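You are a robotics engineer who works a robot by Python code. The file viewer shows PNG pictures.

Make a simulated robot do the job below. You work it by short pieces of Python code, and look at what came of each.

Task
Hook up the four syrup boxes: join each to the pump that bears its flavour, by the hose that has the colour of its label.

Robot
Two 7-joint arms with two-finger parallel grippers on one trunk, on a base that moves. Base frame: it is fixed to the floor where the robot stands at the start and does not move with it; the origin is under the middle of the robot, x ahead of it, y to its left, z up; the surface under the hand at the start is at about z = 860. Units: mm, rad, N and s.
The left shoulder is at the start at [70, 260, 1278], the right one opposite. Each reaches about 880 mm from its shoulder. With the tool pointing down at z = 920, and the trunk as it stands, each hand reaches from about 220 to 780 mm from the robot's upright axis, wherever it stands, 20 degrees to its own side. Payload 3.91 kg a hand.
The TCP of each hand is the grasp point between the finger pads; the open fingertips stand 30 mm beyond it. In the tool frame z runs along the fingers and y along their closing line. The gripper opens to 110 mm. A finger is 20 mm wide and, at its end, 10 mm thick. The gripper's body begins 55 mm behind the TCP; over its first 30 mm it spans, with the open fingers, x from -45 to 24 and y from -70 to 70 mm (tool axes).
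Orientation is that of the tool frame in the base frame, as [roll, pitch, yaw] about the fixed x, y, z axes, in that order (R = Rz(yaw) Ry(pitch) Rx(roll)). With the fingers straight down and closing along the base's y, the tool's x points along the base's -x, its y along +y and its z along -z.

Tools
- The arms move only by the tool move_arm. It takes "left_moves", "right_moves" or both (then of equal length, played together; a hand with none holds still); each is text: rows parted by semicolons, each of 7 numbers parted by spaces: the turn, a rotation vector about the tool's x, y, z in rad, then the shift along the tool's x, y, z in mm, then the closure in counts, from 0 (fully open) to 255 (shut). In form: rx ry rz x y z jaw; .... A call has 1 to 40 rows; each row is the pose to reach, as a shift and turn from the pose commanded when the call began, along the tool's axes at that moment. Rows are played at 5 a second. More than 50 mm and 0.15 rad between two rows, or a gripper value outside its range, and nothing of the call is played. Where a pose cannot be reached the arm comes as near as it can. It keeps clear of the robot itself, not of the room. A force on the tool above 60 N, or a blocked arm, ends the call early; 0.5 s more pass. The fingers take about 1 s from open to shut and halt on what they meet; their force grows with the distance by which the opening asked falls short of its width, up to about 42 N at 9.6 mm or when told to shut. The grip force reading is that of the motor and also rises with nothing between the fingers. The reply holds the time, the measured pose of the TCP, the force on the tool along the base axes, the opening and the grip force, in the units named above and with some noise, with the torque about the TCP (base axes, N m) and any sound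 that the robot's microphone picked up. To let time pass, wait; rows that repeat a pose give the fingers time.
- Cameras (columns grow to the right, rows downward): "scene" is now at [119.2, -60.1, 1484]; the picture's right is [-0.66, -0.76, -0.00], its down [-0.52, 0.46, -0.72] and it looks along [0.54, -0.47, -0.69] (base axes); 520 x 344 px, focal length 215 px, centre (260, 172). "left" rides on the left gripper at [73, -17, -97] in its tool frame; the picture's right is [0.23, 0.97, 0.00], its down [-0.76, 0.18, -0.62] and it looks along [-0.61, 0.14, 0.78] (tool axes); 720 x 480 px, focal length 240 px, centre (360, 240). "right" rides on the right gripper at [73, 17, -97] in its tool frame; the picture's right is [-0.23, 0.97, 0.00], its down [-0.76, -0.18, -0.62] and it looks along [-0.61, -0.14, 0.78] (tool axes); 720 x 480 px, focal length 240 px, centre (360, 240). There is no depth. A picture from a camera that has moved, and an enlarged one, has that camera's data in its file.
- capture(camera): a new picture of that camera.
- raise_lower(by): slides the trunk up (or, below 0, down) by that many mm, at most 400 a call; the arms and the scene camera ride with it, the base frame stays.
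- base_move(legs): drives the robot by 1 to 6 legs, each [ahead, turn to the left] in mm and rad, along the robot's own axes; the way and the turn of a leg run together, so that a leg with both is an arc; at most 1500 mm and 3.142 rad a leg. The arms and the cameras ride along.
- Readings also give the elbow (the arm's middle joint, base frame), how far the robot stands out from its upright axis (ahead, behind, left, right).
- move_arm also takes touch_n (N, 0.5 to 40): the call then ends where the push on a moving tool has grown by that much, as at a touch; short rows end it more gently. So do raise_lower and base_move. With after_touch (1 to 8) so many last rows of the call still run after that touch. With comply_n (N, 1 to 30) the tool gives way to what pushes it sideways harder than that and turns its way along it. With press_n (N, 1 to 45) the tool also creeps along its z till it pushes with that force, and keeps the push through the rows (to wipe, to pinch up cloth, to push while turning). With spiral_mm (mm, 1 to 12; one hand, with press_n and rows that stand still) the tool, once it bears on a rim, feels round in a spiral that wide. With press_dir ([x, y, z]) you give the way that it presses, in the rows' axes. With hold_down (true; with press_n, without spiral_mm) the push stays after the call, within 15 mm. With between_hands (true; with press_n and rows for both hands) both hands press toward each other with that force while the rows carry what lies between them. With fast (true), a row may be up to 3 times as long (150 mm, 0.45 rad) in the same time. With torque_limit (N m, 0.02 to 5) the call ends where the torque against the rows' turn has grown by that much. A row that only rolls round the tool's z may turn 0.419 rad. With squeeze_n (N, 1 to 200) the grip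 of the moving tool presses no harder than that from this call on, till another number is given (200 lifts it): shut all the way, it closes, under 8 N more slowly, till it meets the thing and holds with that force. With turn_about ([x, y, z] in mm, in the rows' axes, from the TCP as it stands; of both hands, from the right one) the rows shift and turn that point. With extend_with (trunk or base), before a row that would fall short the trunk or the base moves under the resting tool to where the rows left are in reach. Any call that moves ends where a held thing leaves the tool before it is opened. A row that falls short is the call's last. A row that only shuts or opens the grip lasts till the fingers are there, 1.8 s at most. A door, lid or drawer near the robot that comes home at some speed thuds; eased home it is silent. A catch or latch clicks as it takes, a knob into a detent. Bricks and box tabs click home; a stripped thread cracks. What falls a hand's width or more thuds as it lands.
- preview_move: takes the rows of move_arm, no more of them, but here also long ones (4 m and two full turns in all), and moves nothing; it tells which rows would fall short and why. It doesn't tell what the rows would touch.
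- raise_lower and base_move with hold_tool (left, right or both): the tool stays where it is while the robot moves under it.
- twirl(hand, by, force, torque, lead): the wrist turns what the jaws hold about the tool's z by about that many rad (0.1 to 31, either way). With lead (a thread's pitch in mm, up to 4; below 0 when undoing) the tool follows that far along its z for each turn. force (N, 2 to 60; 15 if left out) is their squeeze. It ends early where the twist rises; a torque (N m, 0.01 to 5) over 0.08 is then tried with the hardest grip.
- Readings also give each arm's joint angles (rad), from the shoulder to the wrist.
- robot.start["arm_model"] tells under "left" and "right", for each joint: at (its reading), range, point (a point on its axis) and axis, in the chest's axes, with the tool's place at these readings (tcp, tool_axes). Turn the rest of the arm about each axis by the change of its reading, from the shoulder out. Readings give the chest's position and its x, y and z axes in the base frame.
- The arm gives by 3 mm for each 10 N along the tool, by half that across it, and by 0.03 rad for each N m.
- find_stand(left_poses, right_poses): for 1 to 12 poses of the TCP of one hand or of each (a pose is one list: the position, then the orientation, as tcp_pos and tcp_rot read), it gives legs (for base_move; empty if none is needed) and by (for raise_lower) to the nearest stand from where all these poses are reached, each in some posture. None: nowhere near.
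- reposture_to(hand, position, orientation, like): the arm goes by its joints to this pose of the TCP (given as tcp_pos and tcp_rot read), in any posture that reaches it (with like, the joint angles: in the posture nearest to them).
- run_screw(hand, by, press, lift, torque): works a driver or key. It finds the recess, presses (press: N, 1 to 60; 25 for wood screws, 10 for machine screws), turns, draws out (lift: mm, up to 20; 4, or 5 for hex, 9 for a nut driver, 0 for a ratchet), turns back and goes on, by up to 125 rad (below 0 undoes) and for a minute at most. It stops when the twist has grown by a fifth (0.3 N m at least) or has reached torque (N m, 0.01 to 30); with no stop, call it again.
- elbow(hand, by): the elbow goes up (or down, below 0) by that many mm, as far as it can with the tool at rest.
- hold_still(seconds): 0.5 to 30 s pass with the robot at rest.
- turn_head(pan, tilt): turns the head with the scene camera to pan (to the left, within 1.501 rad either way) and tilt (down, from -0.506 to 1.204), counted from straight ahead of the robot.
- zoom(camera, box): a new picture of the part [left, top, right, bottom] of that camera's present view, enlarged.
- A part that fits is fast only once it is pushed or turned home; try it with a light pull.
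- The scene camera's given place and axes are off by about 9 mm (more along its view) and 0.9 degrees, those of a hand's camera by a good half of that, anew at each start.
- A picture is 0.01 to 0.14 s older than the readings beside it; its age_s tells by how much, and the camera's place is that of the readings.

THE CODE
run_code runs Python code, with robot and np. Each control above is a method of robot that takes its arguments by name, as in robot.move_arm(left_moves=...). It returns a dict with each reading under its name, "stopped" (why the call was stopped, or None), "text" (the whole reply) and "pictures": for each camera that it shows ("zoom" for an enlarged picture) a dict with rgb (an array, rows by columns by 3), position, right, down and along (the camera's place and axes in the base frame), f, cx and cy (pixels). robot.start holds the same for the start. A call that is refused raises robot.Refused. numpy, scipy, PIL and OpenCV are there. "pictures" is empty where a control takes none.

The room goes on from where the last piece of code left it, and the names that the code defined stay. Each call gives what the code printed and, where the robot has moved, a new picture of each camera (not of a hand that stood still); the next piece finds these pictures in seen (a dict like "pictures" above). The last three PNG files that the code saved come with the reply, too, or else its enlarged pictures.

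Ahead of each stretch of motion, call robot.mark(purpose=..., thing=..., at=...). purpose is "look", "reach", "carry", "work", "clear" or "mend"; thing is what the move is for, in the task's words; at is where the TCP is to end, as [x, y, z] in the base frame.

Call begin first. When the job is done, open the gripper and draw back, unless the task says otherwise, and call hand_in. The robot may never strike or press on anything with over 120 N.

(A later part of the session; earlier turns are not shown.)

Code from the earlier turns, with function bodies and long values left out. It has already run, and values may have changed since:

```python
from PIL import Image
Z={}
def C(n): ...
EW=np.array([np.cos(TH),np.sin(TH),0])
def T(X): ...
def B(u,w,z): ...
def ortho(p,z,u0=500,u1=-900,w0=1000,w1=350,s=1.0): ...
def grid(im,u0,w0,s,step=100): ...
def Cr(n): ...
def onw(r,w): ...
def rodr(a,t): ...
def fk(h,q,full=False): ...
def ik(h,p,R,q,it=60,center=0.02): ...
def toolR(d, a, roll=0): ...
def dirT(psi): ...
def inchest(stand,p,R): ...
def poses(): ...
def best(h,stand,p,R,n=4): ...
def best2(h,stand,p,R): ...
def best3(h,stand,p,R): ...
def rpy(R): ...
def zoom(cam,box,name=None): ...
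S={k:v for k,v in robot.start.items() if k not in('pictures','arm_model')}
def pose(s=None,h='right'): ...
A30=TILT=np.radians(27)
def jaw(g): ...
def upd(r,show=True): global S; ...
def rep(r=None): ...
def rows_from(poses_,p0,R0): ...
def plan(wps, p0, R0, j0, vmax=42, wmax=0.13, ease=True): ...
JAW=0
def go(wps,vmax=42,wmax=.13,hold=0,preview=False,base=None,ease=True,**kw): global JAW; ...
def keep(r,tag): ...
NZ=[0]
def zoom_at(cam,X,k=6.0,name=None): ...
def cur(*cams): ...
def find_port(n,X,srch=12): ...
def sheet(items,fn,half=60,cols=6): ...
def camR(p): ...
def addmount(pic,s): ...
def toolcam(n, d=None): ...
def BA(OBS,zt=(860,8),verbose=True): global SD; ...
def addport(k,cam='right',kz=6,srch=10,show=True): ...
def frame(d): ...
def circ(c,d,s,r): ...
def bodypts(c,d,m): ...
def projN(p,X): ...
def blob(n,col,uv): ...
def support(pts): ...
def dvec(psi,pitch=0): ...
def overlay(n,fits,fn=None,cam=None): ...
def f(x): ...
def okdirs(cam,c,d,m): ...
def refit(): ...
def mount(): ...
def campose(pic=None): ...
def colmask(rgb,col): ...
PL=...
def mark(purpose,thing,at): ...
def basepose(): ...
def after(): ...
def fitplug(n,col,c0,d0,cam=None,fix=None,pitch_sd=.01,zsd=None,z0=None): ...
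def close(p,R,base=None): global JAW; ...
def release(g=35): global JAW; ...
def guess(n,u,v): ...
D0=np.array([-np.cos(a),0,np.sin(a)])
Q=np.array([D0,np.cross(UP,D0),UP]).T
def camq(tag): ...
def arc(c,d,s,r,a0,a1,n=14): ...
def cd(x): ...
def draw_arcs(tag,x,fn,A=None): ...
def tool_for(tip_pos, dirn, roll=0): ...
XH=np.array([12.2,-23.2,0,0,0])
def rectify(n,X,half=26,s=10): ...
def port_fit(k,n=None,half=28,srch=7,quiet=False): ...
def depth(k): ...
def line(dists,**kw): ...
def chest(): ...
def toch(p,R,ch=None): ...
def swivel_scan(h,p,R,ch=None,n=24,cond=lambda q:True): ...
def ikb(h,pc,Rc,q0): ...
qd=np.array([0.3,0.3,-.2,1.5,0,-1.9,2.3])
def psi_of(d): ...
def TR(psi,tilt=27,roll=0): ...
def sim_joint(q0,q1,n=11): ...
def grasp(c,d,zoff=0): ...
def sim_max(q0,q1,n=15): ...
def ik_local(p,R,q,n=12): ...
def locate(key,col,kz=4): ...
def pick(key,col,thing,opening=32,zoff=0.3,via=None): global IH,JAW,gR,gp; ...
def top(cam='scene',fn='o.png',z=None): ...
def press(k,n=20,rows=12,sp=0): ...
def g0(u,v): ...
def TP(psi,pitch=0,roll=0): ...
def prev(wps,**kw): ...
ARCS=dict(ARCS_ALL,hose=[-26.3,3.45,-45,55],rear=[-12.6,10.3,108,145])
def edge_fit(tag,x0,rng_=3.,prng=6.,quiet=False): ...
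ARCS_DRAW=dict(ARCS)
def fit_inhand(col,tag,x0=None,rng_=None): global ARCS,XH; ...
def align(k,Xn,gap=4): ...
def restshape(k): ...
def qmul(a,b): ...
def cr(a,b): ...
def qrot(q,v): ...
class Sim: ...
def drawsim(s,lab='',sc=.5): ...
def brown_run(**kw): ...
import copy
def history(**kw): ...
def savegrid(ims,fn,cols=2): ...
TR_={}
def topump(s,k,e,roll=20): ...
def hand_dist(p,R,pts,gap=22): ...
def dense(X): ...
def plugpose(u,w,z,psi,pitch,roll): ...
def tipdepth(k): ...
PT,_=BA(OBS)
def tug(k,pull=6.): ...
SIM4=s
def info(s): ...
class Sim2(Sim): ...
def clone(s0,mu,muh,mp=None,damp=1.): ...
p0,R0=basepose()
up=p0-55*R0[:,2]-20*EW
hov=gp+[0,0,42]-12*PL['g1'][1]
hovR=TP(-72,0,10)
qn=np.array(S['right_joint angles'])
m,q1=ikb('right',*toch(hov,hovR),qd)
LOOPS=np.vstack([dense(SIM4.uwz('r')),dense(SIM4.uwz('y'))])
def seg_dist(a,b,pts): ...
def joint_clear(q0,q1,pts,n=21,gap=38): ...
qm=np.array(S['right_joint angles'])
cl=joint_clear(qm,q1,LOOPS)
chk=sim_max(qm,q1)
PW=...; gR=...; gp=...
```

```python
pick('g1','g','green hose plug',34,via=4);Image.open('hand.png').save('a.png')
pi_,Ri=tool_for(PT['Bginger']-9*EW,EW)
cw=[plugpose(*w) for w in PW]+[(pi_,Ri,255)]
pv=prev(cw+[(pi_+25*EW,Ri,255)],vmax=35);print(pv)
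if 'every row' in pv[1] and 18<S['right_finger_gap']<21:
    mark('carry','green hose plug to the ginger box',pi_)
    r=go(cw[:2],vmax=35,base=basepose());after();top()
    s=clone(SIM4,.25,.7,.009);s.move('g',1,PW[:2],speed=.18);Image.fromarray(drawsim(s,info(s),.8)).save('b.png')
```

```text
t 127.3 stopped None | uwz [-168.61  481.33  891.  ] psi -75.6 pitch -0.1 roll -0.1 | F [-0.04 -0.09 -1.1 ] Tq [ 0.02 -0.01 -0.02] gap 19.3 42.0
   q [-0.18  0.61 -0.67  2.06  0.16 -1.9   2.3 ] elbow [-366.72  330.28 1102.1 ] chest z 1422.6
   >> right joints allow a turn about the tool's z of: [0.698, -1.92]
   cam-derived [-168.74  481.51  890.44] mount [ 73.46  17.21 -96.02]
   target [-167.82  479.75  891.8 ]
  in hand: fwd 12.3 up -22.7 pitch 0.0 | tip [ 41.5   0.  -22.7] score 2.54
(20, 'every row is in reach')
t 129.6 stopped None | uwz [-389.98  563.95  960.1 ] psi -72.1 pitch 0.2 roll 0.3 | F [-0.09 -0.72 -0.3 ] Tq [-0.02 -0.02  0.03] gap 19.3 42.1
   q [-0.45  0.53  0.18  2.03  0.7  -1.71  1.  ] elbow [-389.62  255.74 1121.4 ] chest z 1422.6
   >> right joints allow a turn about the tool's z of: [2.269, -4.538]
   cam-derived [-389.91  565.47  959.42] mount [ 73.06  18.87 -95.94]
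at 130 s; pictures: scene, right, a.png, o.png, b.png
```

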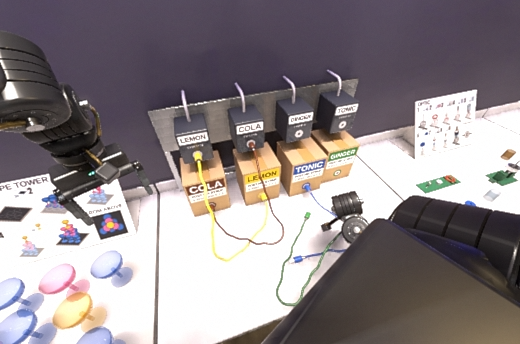

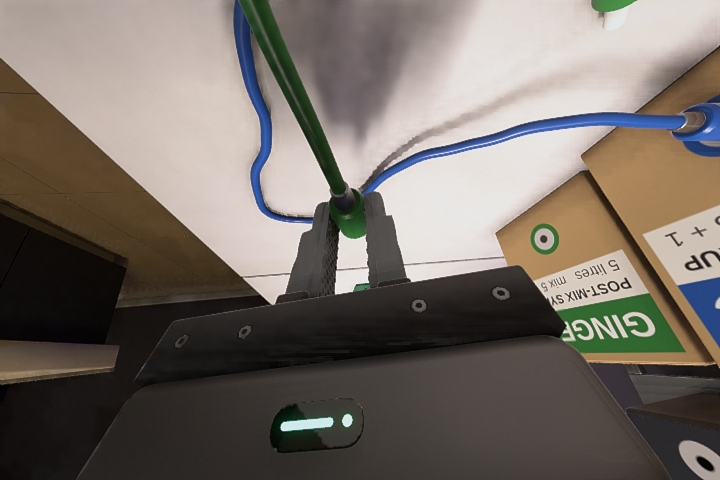

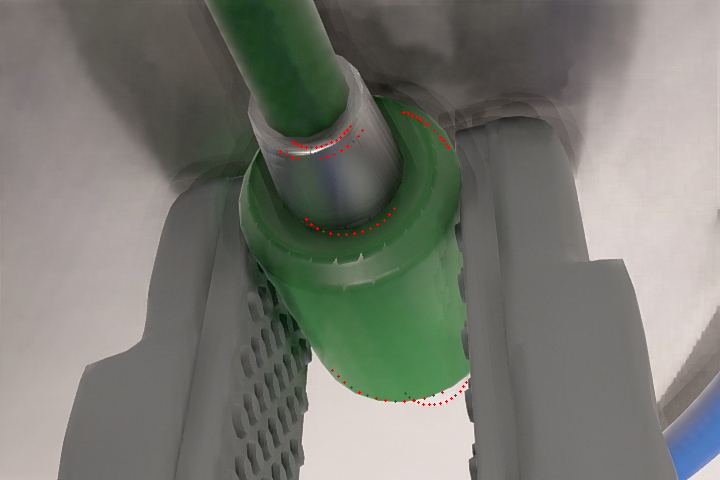

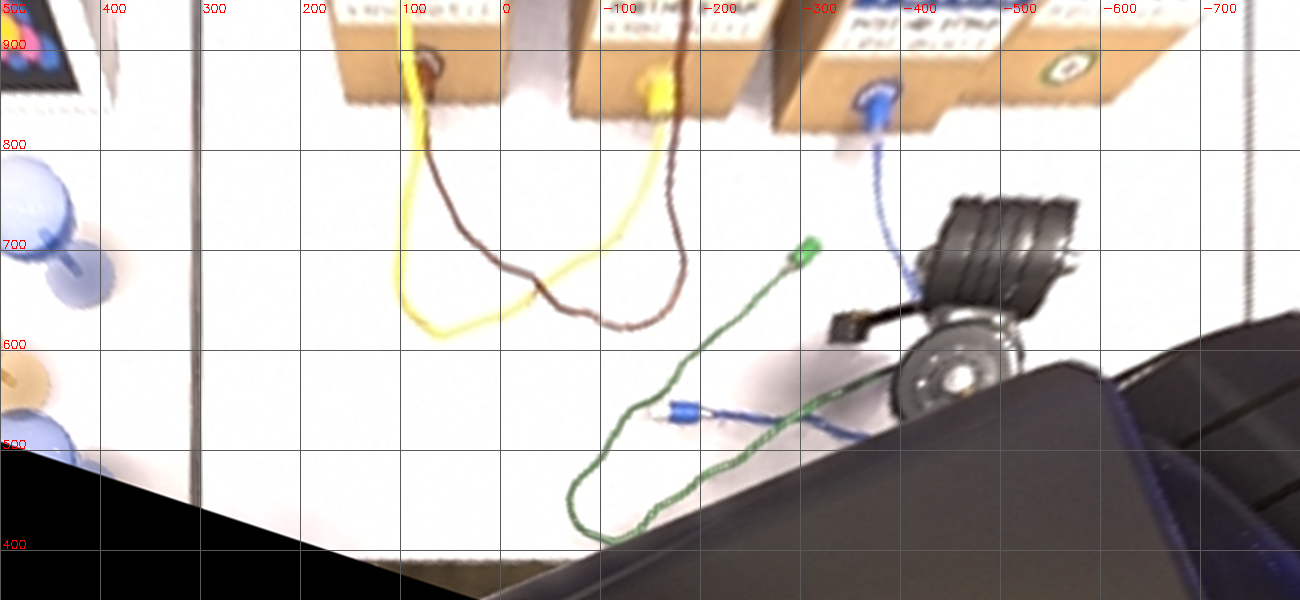

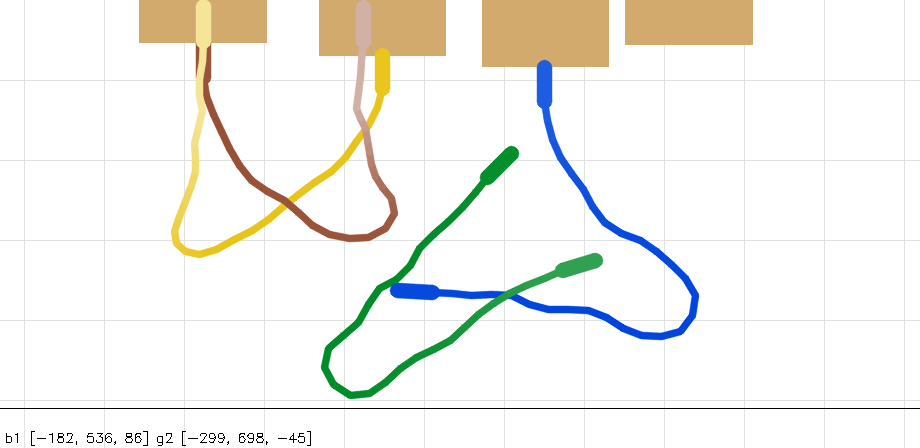

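```python
SIM5=s
r=go(cw[2:],vmax=35,base=basepose());after()
IH=fit_inhand('g','h_91',XH);Xn,n=port_fit('Bginger',srch=5);top()
```

```text
t 132.4 stopped None | uwz [-528.65  794.93  933.9 ] psi 0.1 pitch -0.1 roll 0.1 | F [ 0.78 -0.98 -0.6 ] Tq [-0.08 -0.01 -0.03] gap 19.0 42.0
   q [ 0.43  0.53  1.28  0.89 -0.32 -1.21 -0.63] elbow [-310.79  494.96 1144.2 ] chest z 1422.6
   >> right joints allow a turn about the tool's z of: [5.934, -4.712]
   cam-derived [-528.66  793.81  934.14] mount [ 74.41  17.04 -97.21]
  in hand: fwd 12.3 up -22.6 pitch 0.0 | tip [ 41.5   0.  -22.6] score 1.98
  port Bginger [-531.89  843.9   910.31] scale 1.005 | tip [-528.84  835.67  911.44] dir [0. 1. 0.] | port-tip [-3.05  8.23 -1.13]
at 134 s; pictures: scene, right, hand.png, port.png, o.png
```

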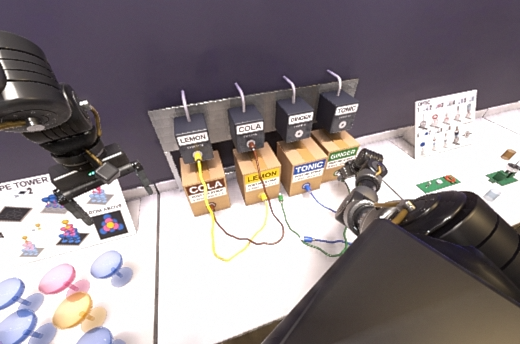

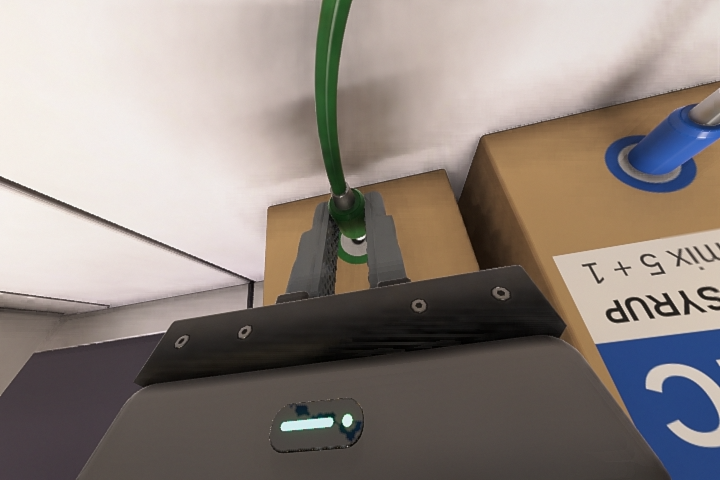

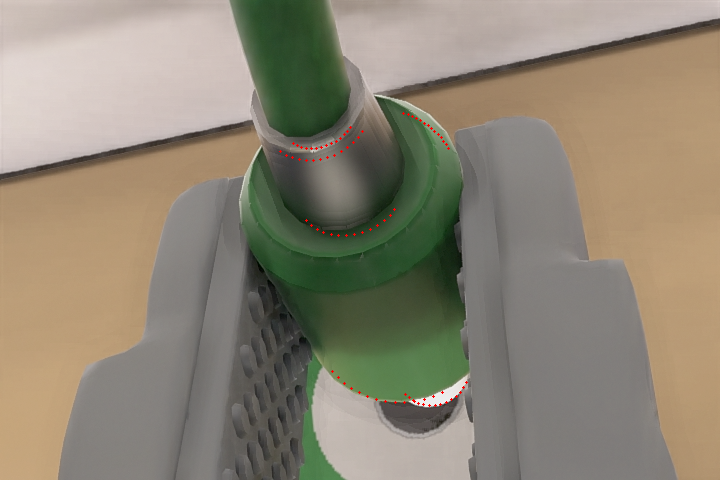

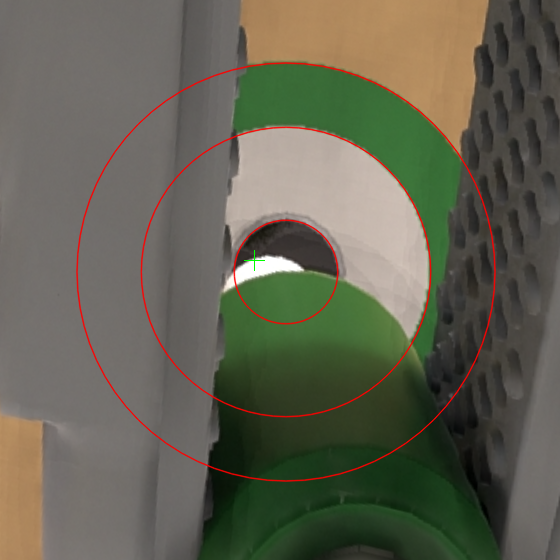

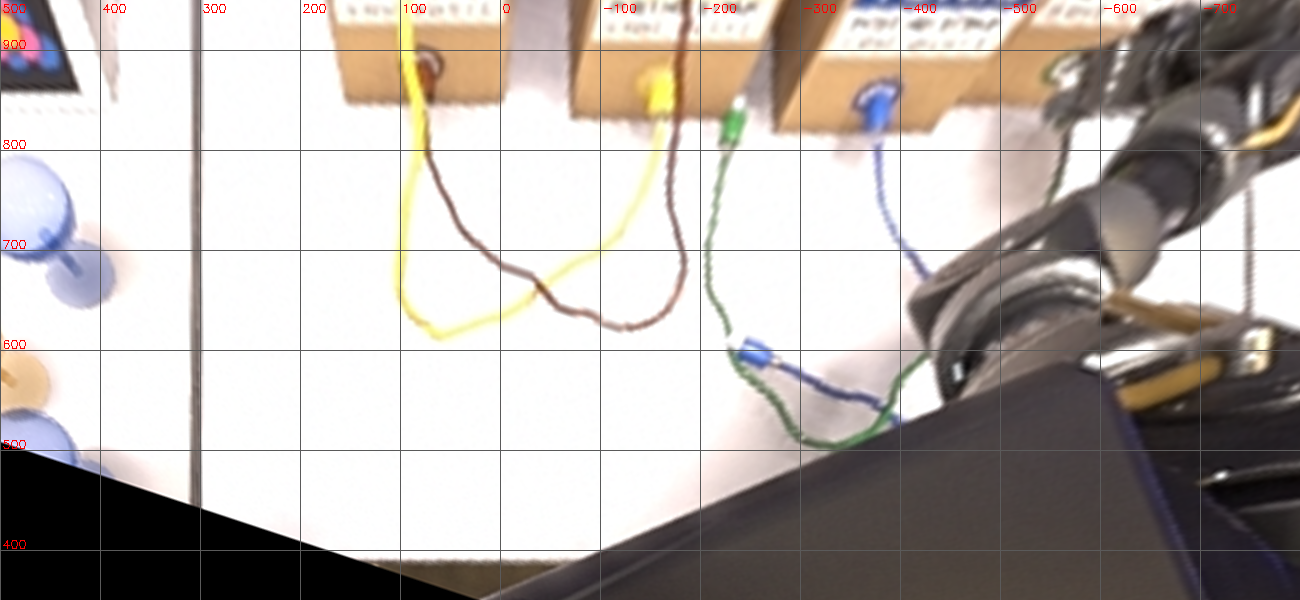

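```python
zoom('scene',[250,170,340,230],'s_15');Image.fromarray(Z['s_15']['rgb']).resize((1040,688),Image.LANCZOS).save('a.png')
zoom('scene',[270,205,360,265],'s_16');Image.fromarray(Z['s_16']['rgb']).resize((1040,688),Image.LANCZOS).save('b.png')
c,d=fitplug('s_15','g',B(-232,822,869.3),dirT(np.radians(-12)),zsd=.3,z0=869.3);PL['g2']=(c,d)
```

```text
fit s_15 [-228.78  813.16  869.28] [-13.91  -0.15] rms 1.44
at 136 s; pictures: a.png, b.png
```

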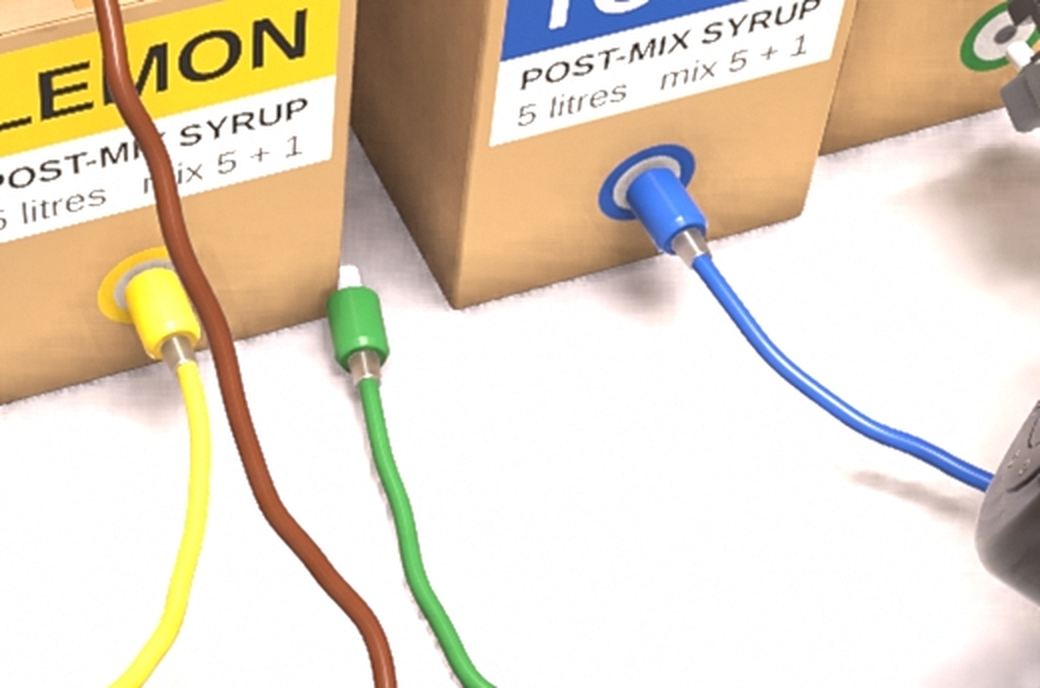

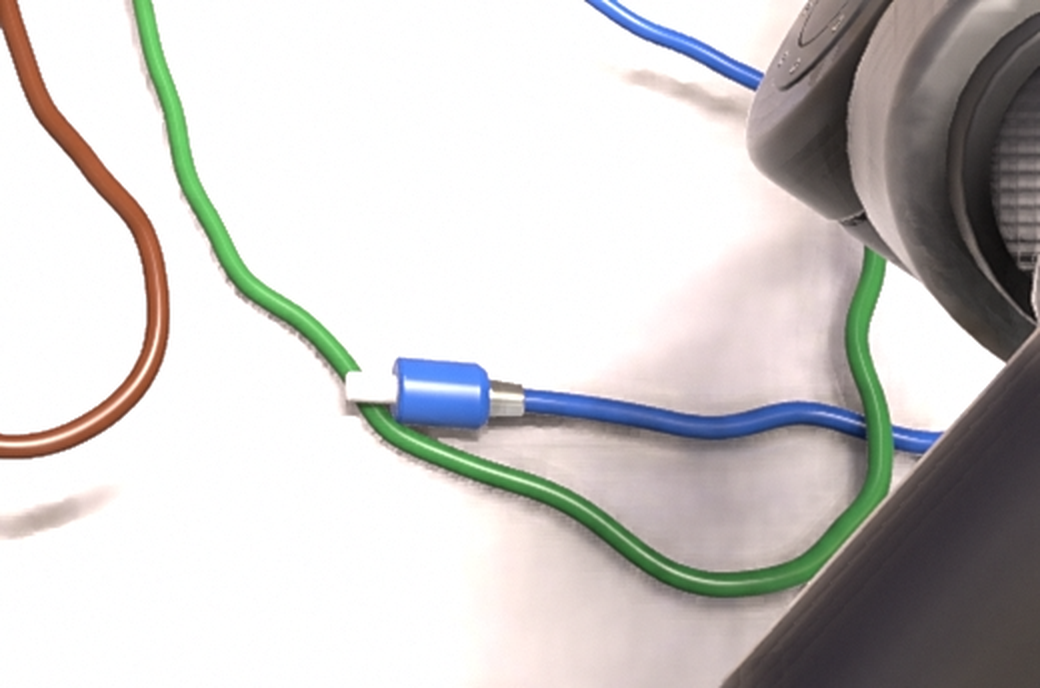

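```python
mark('work','green hose plug into the ginger box',tool_for(Xn+15*EW,EW)[0])
align('Bginger',Xn,5);Xn,n=port_fit('Bginger',srch=4)
cp,cR=campose();e=T(Xn-(cp+cR@(IH[0]+29.2*IH[1])))
if np.hypot(e[0],e[2])<1.2:
    r=press('Bginger',20,12)
    if 'snap' in r['text']: r=tug('Bginger')
    top()
```

```text
t 136.8 stopped None | uwz [-530.89  797.61  933.7 ] psi -0.0 pitch 0.0 roll 0.1 | F [ 0.39  0.16 -0.7 ] Tq [ 0.01  0.02 -0.01] gap 19.0 42.3
   q [ 0.43  0.55  1.27  0.85 -0.31 -1.19 -0.64] elbow [-315.11  495.8  1146.5 ] chest z 1422.6
   >> right joints allow a turn about the tool's z of: [5.934, -5.236]
   cam-derived [-531.63  797.28  932.69] mount [ 73.94  16.3  -95.98]
  port Bginger [-531.69  843.9   910.41] scale 1.005 | tip [-531.67  838.84  910.33] dir [0. 1. 0.] | port-tip [-0.02  5.06  0.08]
t 142.3 stopped None | uwz [-531.38  821.01  932.  ] psi 0.1 pitch -0.8 roll 0.3 | F [  1.18 -12.96  -1.3 ] Tq [ 0.27  0.02 -0.06] gap 19.0 41.8
   q [ 0.49  0.63  1.18  0.67 -0.25 -1.11 -0.64] elbow [-332.07  513.53 1172.6 ] chest z 1422.1
   >> left_mean force: [-0.02, 0.27, -0.13]
   >> right_mean force: [-7.57, 4.25, -1.13]
   >> right joints allow a turn about the tool's z of: [5.411, -3.491]
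   >> heard: snap
   cam-derived [-531.8   819.48  931.98] mount [ 74.62  16.95 -97.31]
   tip - port (u,w,z) [-0.38 16.75 -0.71]
t 143.8 stopped None | uwz [-531.52  820.42  932.  ] psi 0.1 pitch 0.5 roll -0.0 | F [-2.28 11.37 -0.8 ] Tq [-0.19 -0.03 -0.13] gap 19.0 42.0
   q [ 0.47  0.6   1.22  0.73 -0.28 -1.12 -0.64] elbow [-326.26  505.14 1166.7 ] chest z 1422.9
   >> left_mean force: [-0.08, 0.0, 0.05]
   >> right_mean force: [8.19, -5.76, -1.05]
   >> right joints allow a turn about the tool's z of: [5.76, -5.411]
   cam-derived [-531.96  819.15  931.29] mount [ 74.68  16.93 -96.61]
   tip - port (u,w,z) [-0.66 16.96 -0.43]
   mean force uwz [-2.15  9.78 -1.05]
at 144 s; pictures: scene, right, port.png, hand.png, o.png
```

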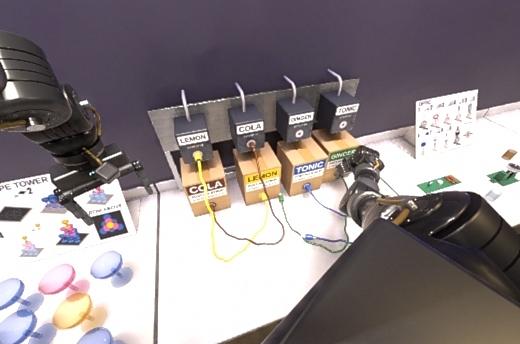

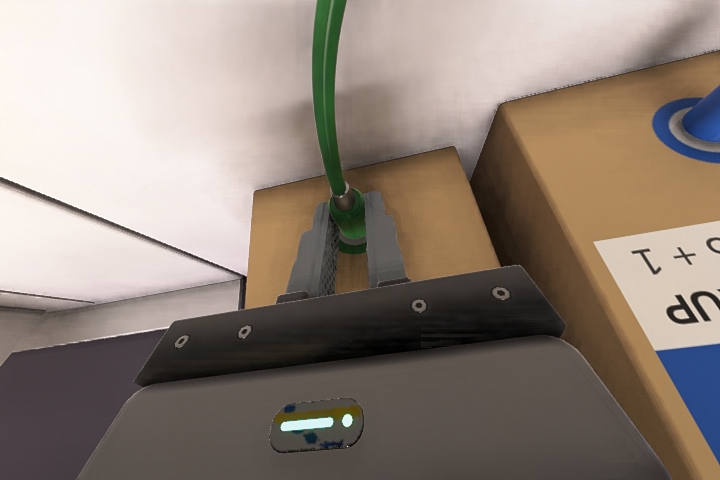

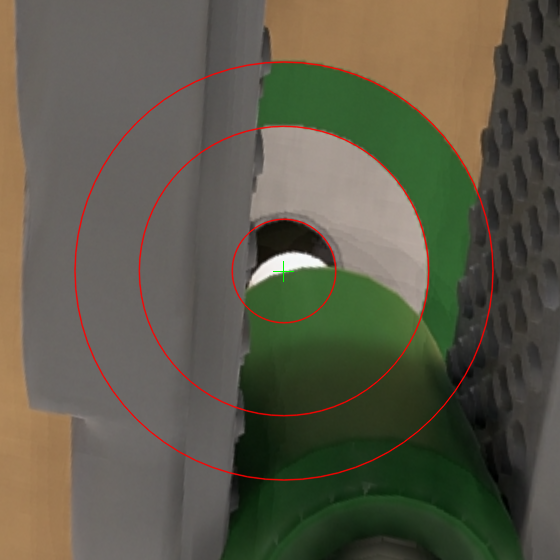

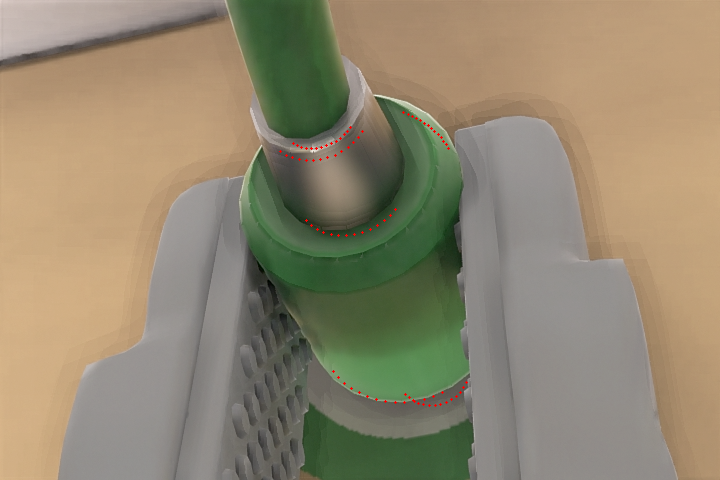

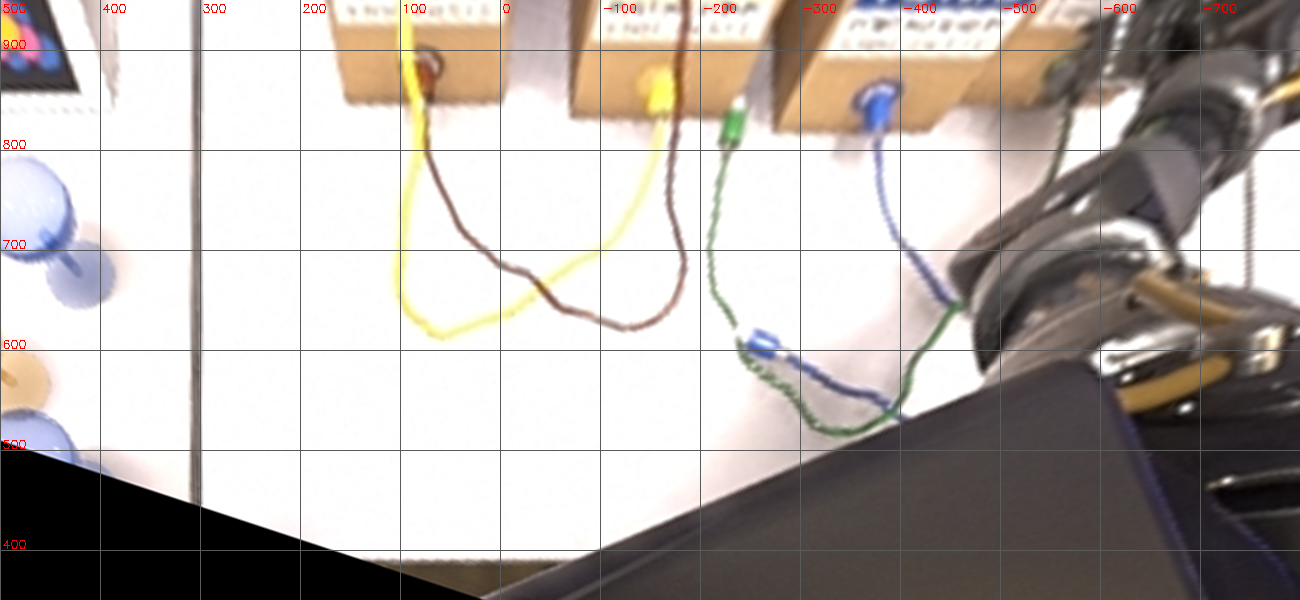

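```python
cur('scene');zoom('scene',[275,210,365,270],'s_17');Image.fromarray(Z['s_17']['rgb']).resize((1040,688),Image.LANCZOS).save('b.png')
c,d=fitplug('s_17','b',B(-258,598,871),dirT(np.radians(62)),pitch_sd=.2,zsd=3,z0=871);PL['b1']=(c,d)
zoom('scene',[250,170,340,230],'s_18');PL['g2']=fitplug('s_18','g',*PL['g2'],zsd=.3,z0=869.3)
s=copy.deepcopy(SIM5);s.move('g',2,[(-229,803,869.5,-14,0,0)],speed=.18);s.move('g',1,PW[2:]+[(-531,829,909,0,0,0)],speed=.18)
ims=[drawsim(s,info(s))];SIM6=s
sa=copy.deepcopy(s);sa.move('g',2,[(-230,780,920,-12,0,0),(-275,730,1060,-5,15,15),(-315,790,1155,0,6,35),(-323,875,1149,0,0,40)],speed=.18);sa.run(.4);ims.append(drawsim(sa,'g first '+info(sa)));SIM7=copy.deepcopy(sa)
p=sa.plug('b',1);sa.move('b',1,[(p[0],p[1]-10,930,p[3],0,0),(-330,560,1130,45,15,0),(-470,700,1200,10,10,20),(-520,800,1155,0,5,30),(-524,875,1149,0,0,30)],speed=.18);sa.run(.5);ims.append(drawsim(sa,'then b'))
sb=copy.deepcopy(s);p=sb.plug('b',1);sb.move('b',1,[(p[0],p[1],930,p[3],0,0),(-380,660,1080,35,15,0),(-490,760,1160,10,10,20),(-524,875,1149,0,0,30)],speed=.18);del sb.fix['g',2];sb.run(.5);ims.append(drawsim(sb,'b first '+info(sb)))
sb.move('g',2,[(-230,780,920,-12,0,0),(-275,730,1060,-5,15,15),(-315,790,1155,0,6,35),(-323,875,1149,0,0,40)],speed=.18);sb.run(.4);ims.append(drawsim(sb,'then g'))
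savegrid(ims,'a.png')
```

```text
fit s_17 [-265.79  609.    855.84] [61.83 -2.07] rms 1.49
  fit s_18 [-228.74  813.33  869.27] [-14.81  -0.18] rms 1.69
at 144 s; pictures: b.png, a.png
```

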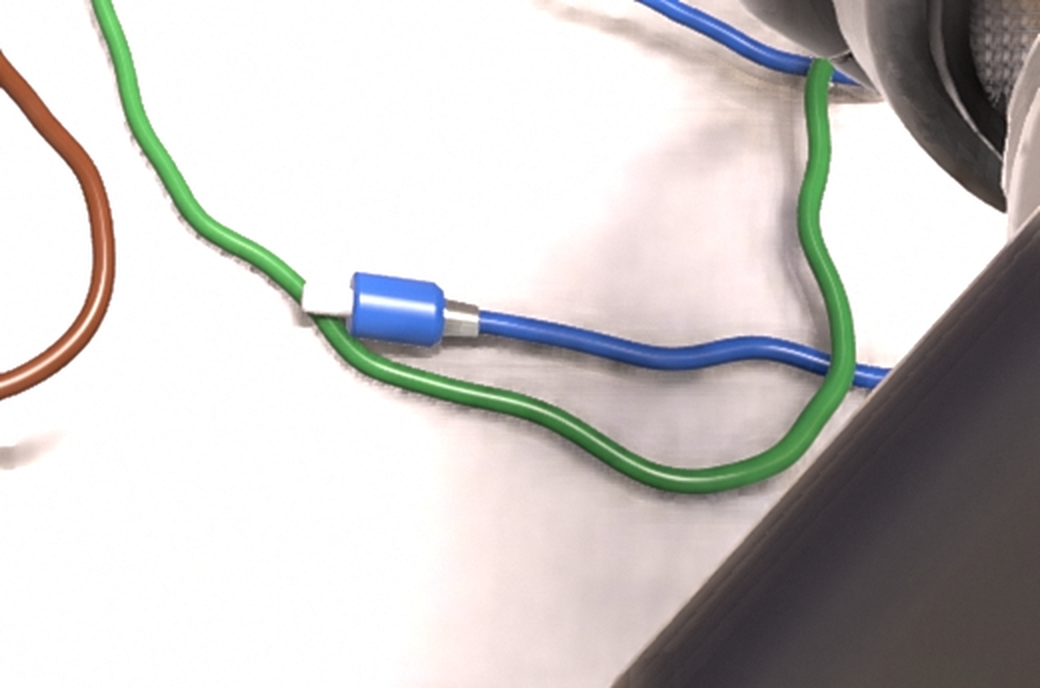

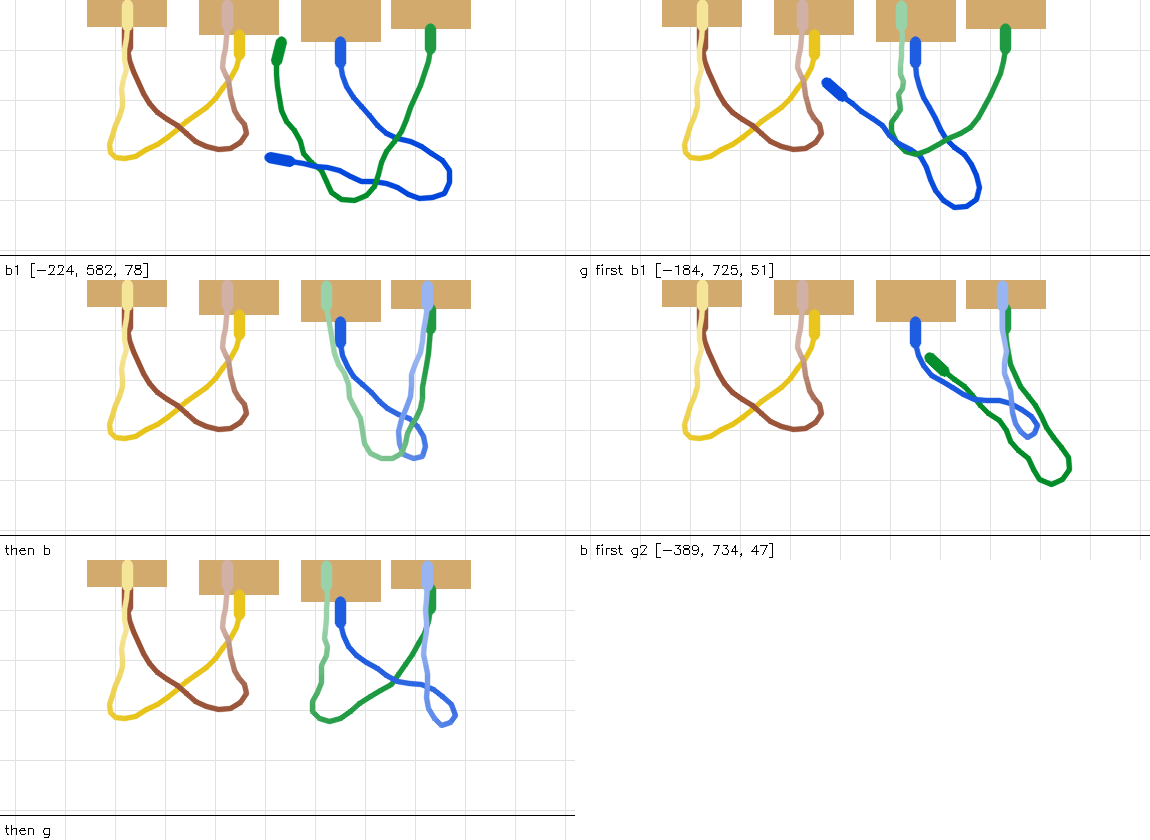

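```python
p0,R0=basepose();up=p0-55*R0[:,2]-15*EW
c,d=PL['g2'];gp,gR=grasp(c-3*d,d,.3);hov=gp+[0,0,52]-22*d
wps=[(up,R0,jaw(38)),(B(-400,745,1000),TP(-5),jaw(35)),(B(-270,755,985),TP(-12),jaw(32)),(hov,gR,jaw(31))]
ps=plan(wps+[(gp,gR,0)],p0,R0,0);print([hand_dist(p,R,LOOPS,31) for p,R,_ in ps][-6:])
print(prev(wps+[(gp,gR,jaw(31))]))
for roll in(0,25,45,60):
    pi_,Ri=tool_for(PT['Pginger']-9*EW,EW,np.radians(roll))
    PW=[(-226,785,915,-13,0,0),(-270,725,1040,-5,15,roll*.4),(-312,770,1150,0,10,roll*.9)]
    print(roll,prev(wps+[(gp,gR,jaw(31))]+[plugpose(*w) for w in PW]+[(pi_,Ri,255),(pi_+25*EW,Ri,255)],vmax=45))
```

```text
[('hous', 113), ('hous', 73), ('hous', 36), ('cam', 11), ('cam', 7), ('cam', 8)]
(13, 'every row is in reach')
0 (22, 'every row is in reach')
25 (22, 'every row is in reach')
45 (22, 'every row is in reach')
60 (24, 'every row is in reach')
at 144 s; pictures: scene
```

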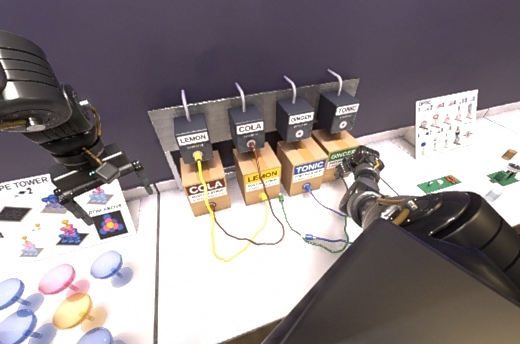

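```python
mark('clear','green hose plug in the ginger box',up);release(38)
mark('reach','green hose plug',gp)
r=go(wps,vmax=40,base=(p0,R0));after();locate('g2','g')
print(T(PT['Blemon']))
```

```text
t 145.2 stopped None | uwz [-531.66  818.53  932.9 ] psi -0.1 pitch 0.6 roll 0.0 | F [-0.82  0.12 -0.6 ] Tq [-0.01  0.02  0.  ] gap 38.1 0.0
   q [ 0.47  0.6   1.21  0.73 -0.28 -1.12 -0.64] elbow [-326.26  505.14 1166.7 ] chest z 1422.7
   >> left_mean force: [-0.12, 0.16, 0.1]
   >> right_mean force: [1.0, 0.03, -0.49]
   >> right joints allow a turn about the tool's z of: [5.76, -5.411]
t 148.6 stopped None | uwz [-219.98  774.16  946.1 ] psi -14.6 pitch -0.8 roll -0.1 | F [ 0.3  0.2 -0.4] Tq [ 0.   -0.02 -0.01] gap 31.6 0.0
   q [ 0.13  0.2   0.36  1.66 -0.04 -1.42  0.34] elbow [-213.49  382.82 1057.5 ] chest z 1422.7
   >> right joints allow a turn about the tool's z of: [5.411, -5.411]
   cam-derived [-219.43  772.    945.95] mount [ 75.34  17.28 -97.48]
  fit z78 [-230.66  818.77  865.47] [-13.66   0.05] rms 0.66
   g2 [-228.96  814.48  869.3 ] -13.662537371810545
[-148.26  830.92  908.67]
at 149 s; pictures: scene, right, c.png
```

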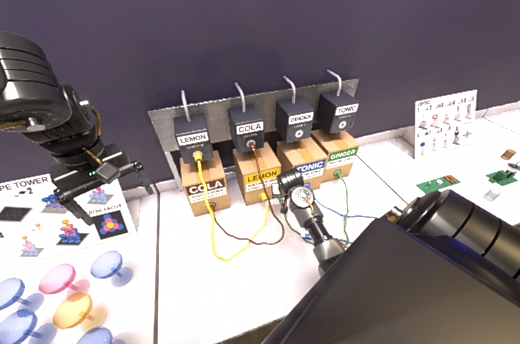

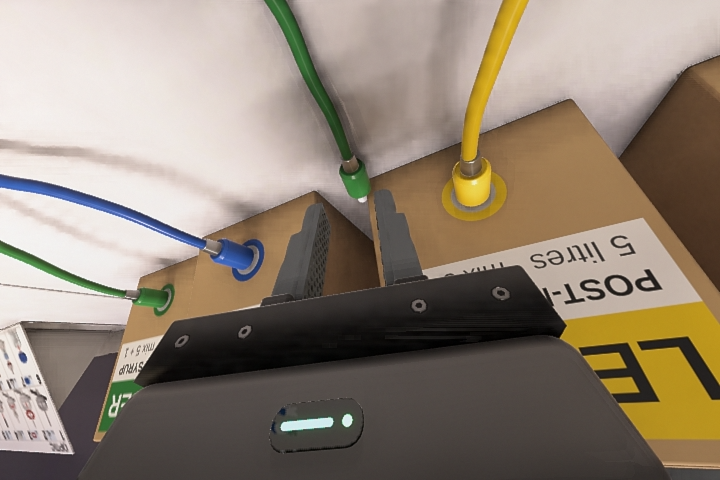

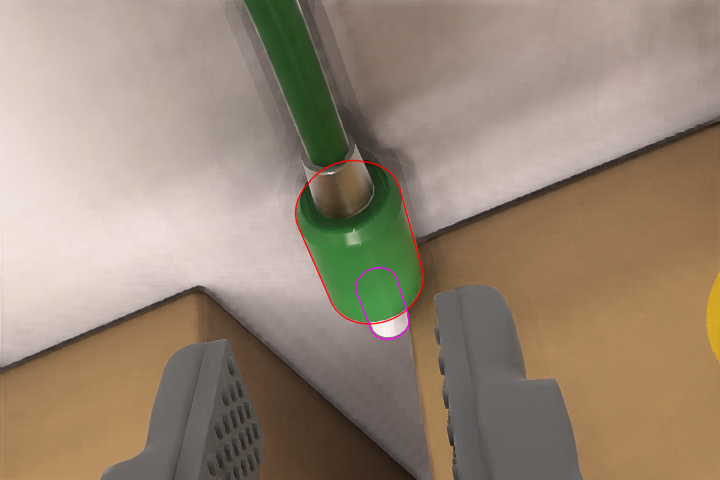

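```python
def fit_inhand(col,tag,x0=None,fwd=12.3):
    global XH,ARCS
    zoom('right',[288,172,408,252],tag);ARCS={'front':ARCS_DRAW['front']}
    XH=edge_fit(tag,[fwd,-22.6,0,0,0],2.5,0) if x0 is None else edge_fit(tag,x0,1.2,0)
    ARCS=ARCS_DRAW;draw_arcs(tag,XH,'hand.png');c,d=cd(XH);return Q@c,Q@d
def pick(key,col,thing,opening=32,zoff=0.3,via=None,back=0):
    global gp,gR,IH,JAW
    c,d=PL[key];gp,gR=grasp(c-back*d,d,zoff);mark('reach',thing,gp);p0,R0=basepose()
    vR=gR if via is None else toolR(d,TILT,np.radians(via))
    ps=plan([(gp+[0,0,22]-6*d,vR,jaw(opening)),(gp,gR,jaw(opening))],p0,R0,JAW,24,.12)
    ps+=[(gp,gR,255)]
    r=robot.move_arm(right_moves=rows_from(ps,p0,R0));JAW=255;upd(r);after();print('   target',T(gp))
    fwd=(c-(campose()[0]+pose()[0])/2)@d+.6
    NZ[0]+=1;IH=fit_inhand(col,'h_%d'%NZ[0],fwd=fwd)
pick('g2','g','green hose plug',30,back=4)
```

```text
t 150.3 stopped None | uwz [-225.3   798.95  892.5 ] psi -13.9 pitch 0.2 roll -0.0 | F [-0.01 -0.54  0.3 ] Tq [-0.01 -0.05  0.03] gap 19.0 42.1
   q [ 0.18  0.23  0.33  1.41 -0.03 -1.2   0.34] elbow [-213.29  401.39 1068.  ] chest z 1422.8
   >> right joints allow a turn about the tool's z of: [5.411, -5.934]
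   cam-derived [-225.35  798.24  892.67] mount [ 73.72  16.95 -97.18]
   target [-225.25  799.22  891.8 ]
  in hand: fwd 16.9 up -23.2 pitch 0.0 | tip [ 46.09   0.   -23.2 ] score 2.14
at 150 s; pictures: scene, right, hand.png
```

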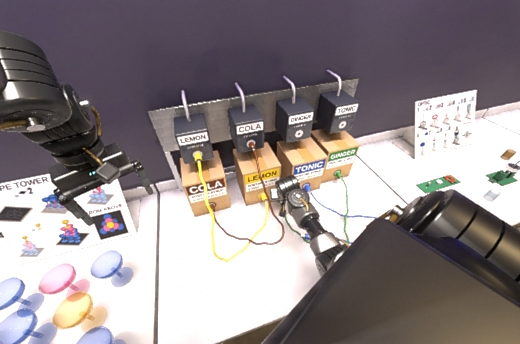

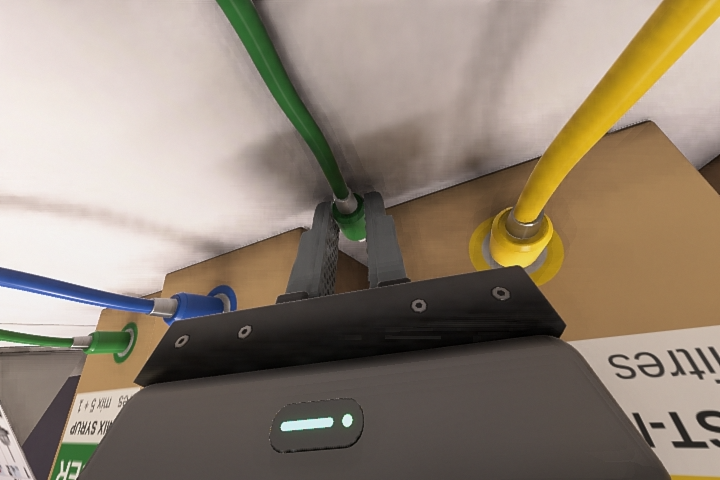

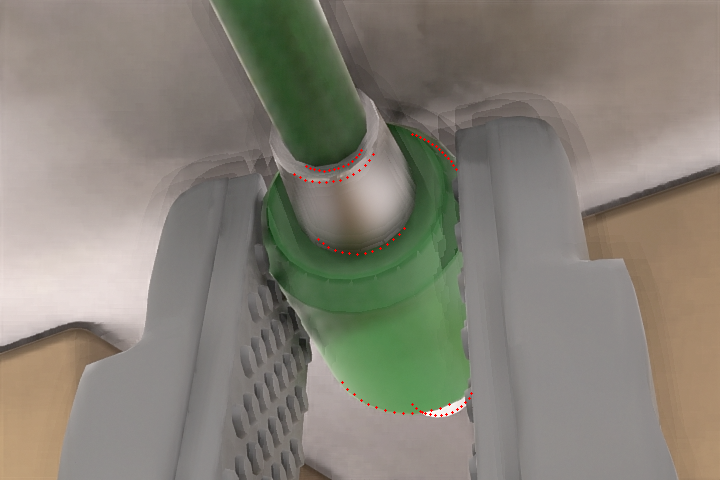

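```python
s=copy.deepcopy(SIM6);p=s.plug('b',1)
s.move('b',1,[(p[0],p[1],890,p[3],0,0),(-300,610,890,62,0,0),(-290,612,870,62,0,0)],speed=.15);s.run(.3);del s.fix['b',1];s.run(.4);SIM8=s;ims=[drawsim(s,'now '+info(s))]
VAR={'a':[(-224,790,895,-13,0,0),(-260,735,1030,-5,15,15),(-312,775,1150,0,10,38)],
'b':[(-224,790,895,-13,0,0),(-235,710,1010,-10,20,10),(-280,700,1170,-8,15,35),(-315,790,1165,0,5,42)],
'c':[(-224,790,895,-13,0,0),(-235,775,1000,-13,0,10),(-280,780,1140,-10,0,35)]}
for nm,w in VAR.items():
    s=copy.deepcopy(SIM8);s.move('g',2,w+[(-323,845,1149,0,0,45),(-323,875,1149,0,0,45)],speed=.18);s.run(.3);TR_[nm]=s;ims.append(drawsim(s,nm+' '+info(s)))
savegrid(ims,'a.png');print(TR_['a'].uwz('g')[8:].round())
```

```text
[[-460.  647.  902.]
 [-439.  634.  902.]
 [-416.  626.  900.]
 [-394.  615.  897.]
 [-373.  603.  892.]
 [-351.  596.  885.]
 [-328.  604.  879.]
 [-311.  623.  880.]
 [-301.  644.  891.]
 [-301.  662.  910.]
 [-312.  673.  930.]
 [-320.  685.  952.]
 [-317.  700.  974.]
 [-316.  713.  996.]
 [-324.  726. 1017.]
 [-325.  740. 1038.]
 [-319.  753. 1060.]
 [-320.  769. 1081.]
 [-322.  787. 1101.]
 [-323.  805. 1119.]
 [-324.  825. 1136.]
 [-323.  848. 1149.]
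 [-323.  890. 1149.]]
at 150 s; pictures: a.png
```

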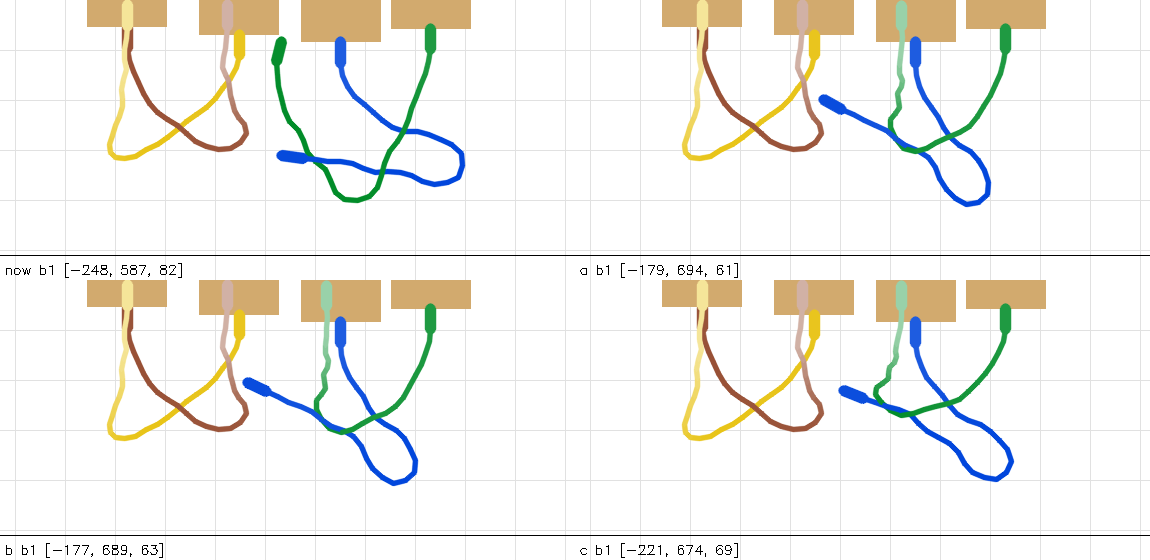

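```python
PT['Pginger']=B(-323.6,890.8,1148.5)
roll=40;pi_,Ri=tool_for(PT['Pginger']-10*EW,EW,np.radians(roll))
PW=[(-223,788,893,-13,0,0),(-238,765,1000,-11,4,10),(-285,772,1140,-6,5,33),(-320,835,1151,0,0,40)]
cw=[plugpose(*w) for w in PW]+[(pi_,Ri,255)]
pv=prev(cw+[(pi_+25*EW,Ri,255)],vmax=35);print(pv)
if 'every row' in pv[1]:
    mark('carry','green hose plug to the ginger pump',pi_)
    r=go(cw,vmax=35,base=basepose());after()
    IH=fit_inhand('g','h_101',XH);Xn,n=port_fit('Pginger',srch=6);top()
```

```text
(14, 'every row is in reach')
t 155.1 stopped None | uwz [-340.17  838.44 1165.3 ] psi -0.1 pitch 0.1 roll 40.0 | F [ 0.32  0.51 -1.4 ] Tq [-0.05 -0.01 -0.03] gap 18.9 41.8
   q [ 0.3   1.27 -0.02  1.25 -1.17  0.22  1.87] elbow [-474.57  477.53 1325.9 ] chest z 1422.2
   >> right joints allow a turn about the tool's z of: [1.222, -5.061]
   >> heard: thud
   cam-derived [-340.44  836.62 1166.55] mount [ 74.45  18.   -98.4 ]
  in hand: fwd 16.9 up -23.1 pitch 0.0 | tip [ 46.09   0.   -23.1 ] score 2.41
  port Pginger [-323.3  890.8 1150. ] scale 1.015 | tip [-325.38  883.21 1148.98] dir [-0.  1.  0.] | port-tip [2.08 7.59 1.02]
at 156 s; pictures: scene, right, hand.png, port.png, o.png
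```

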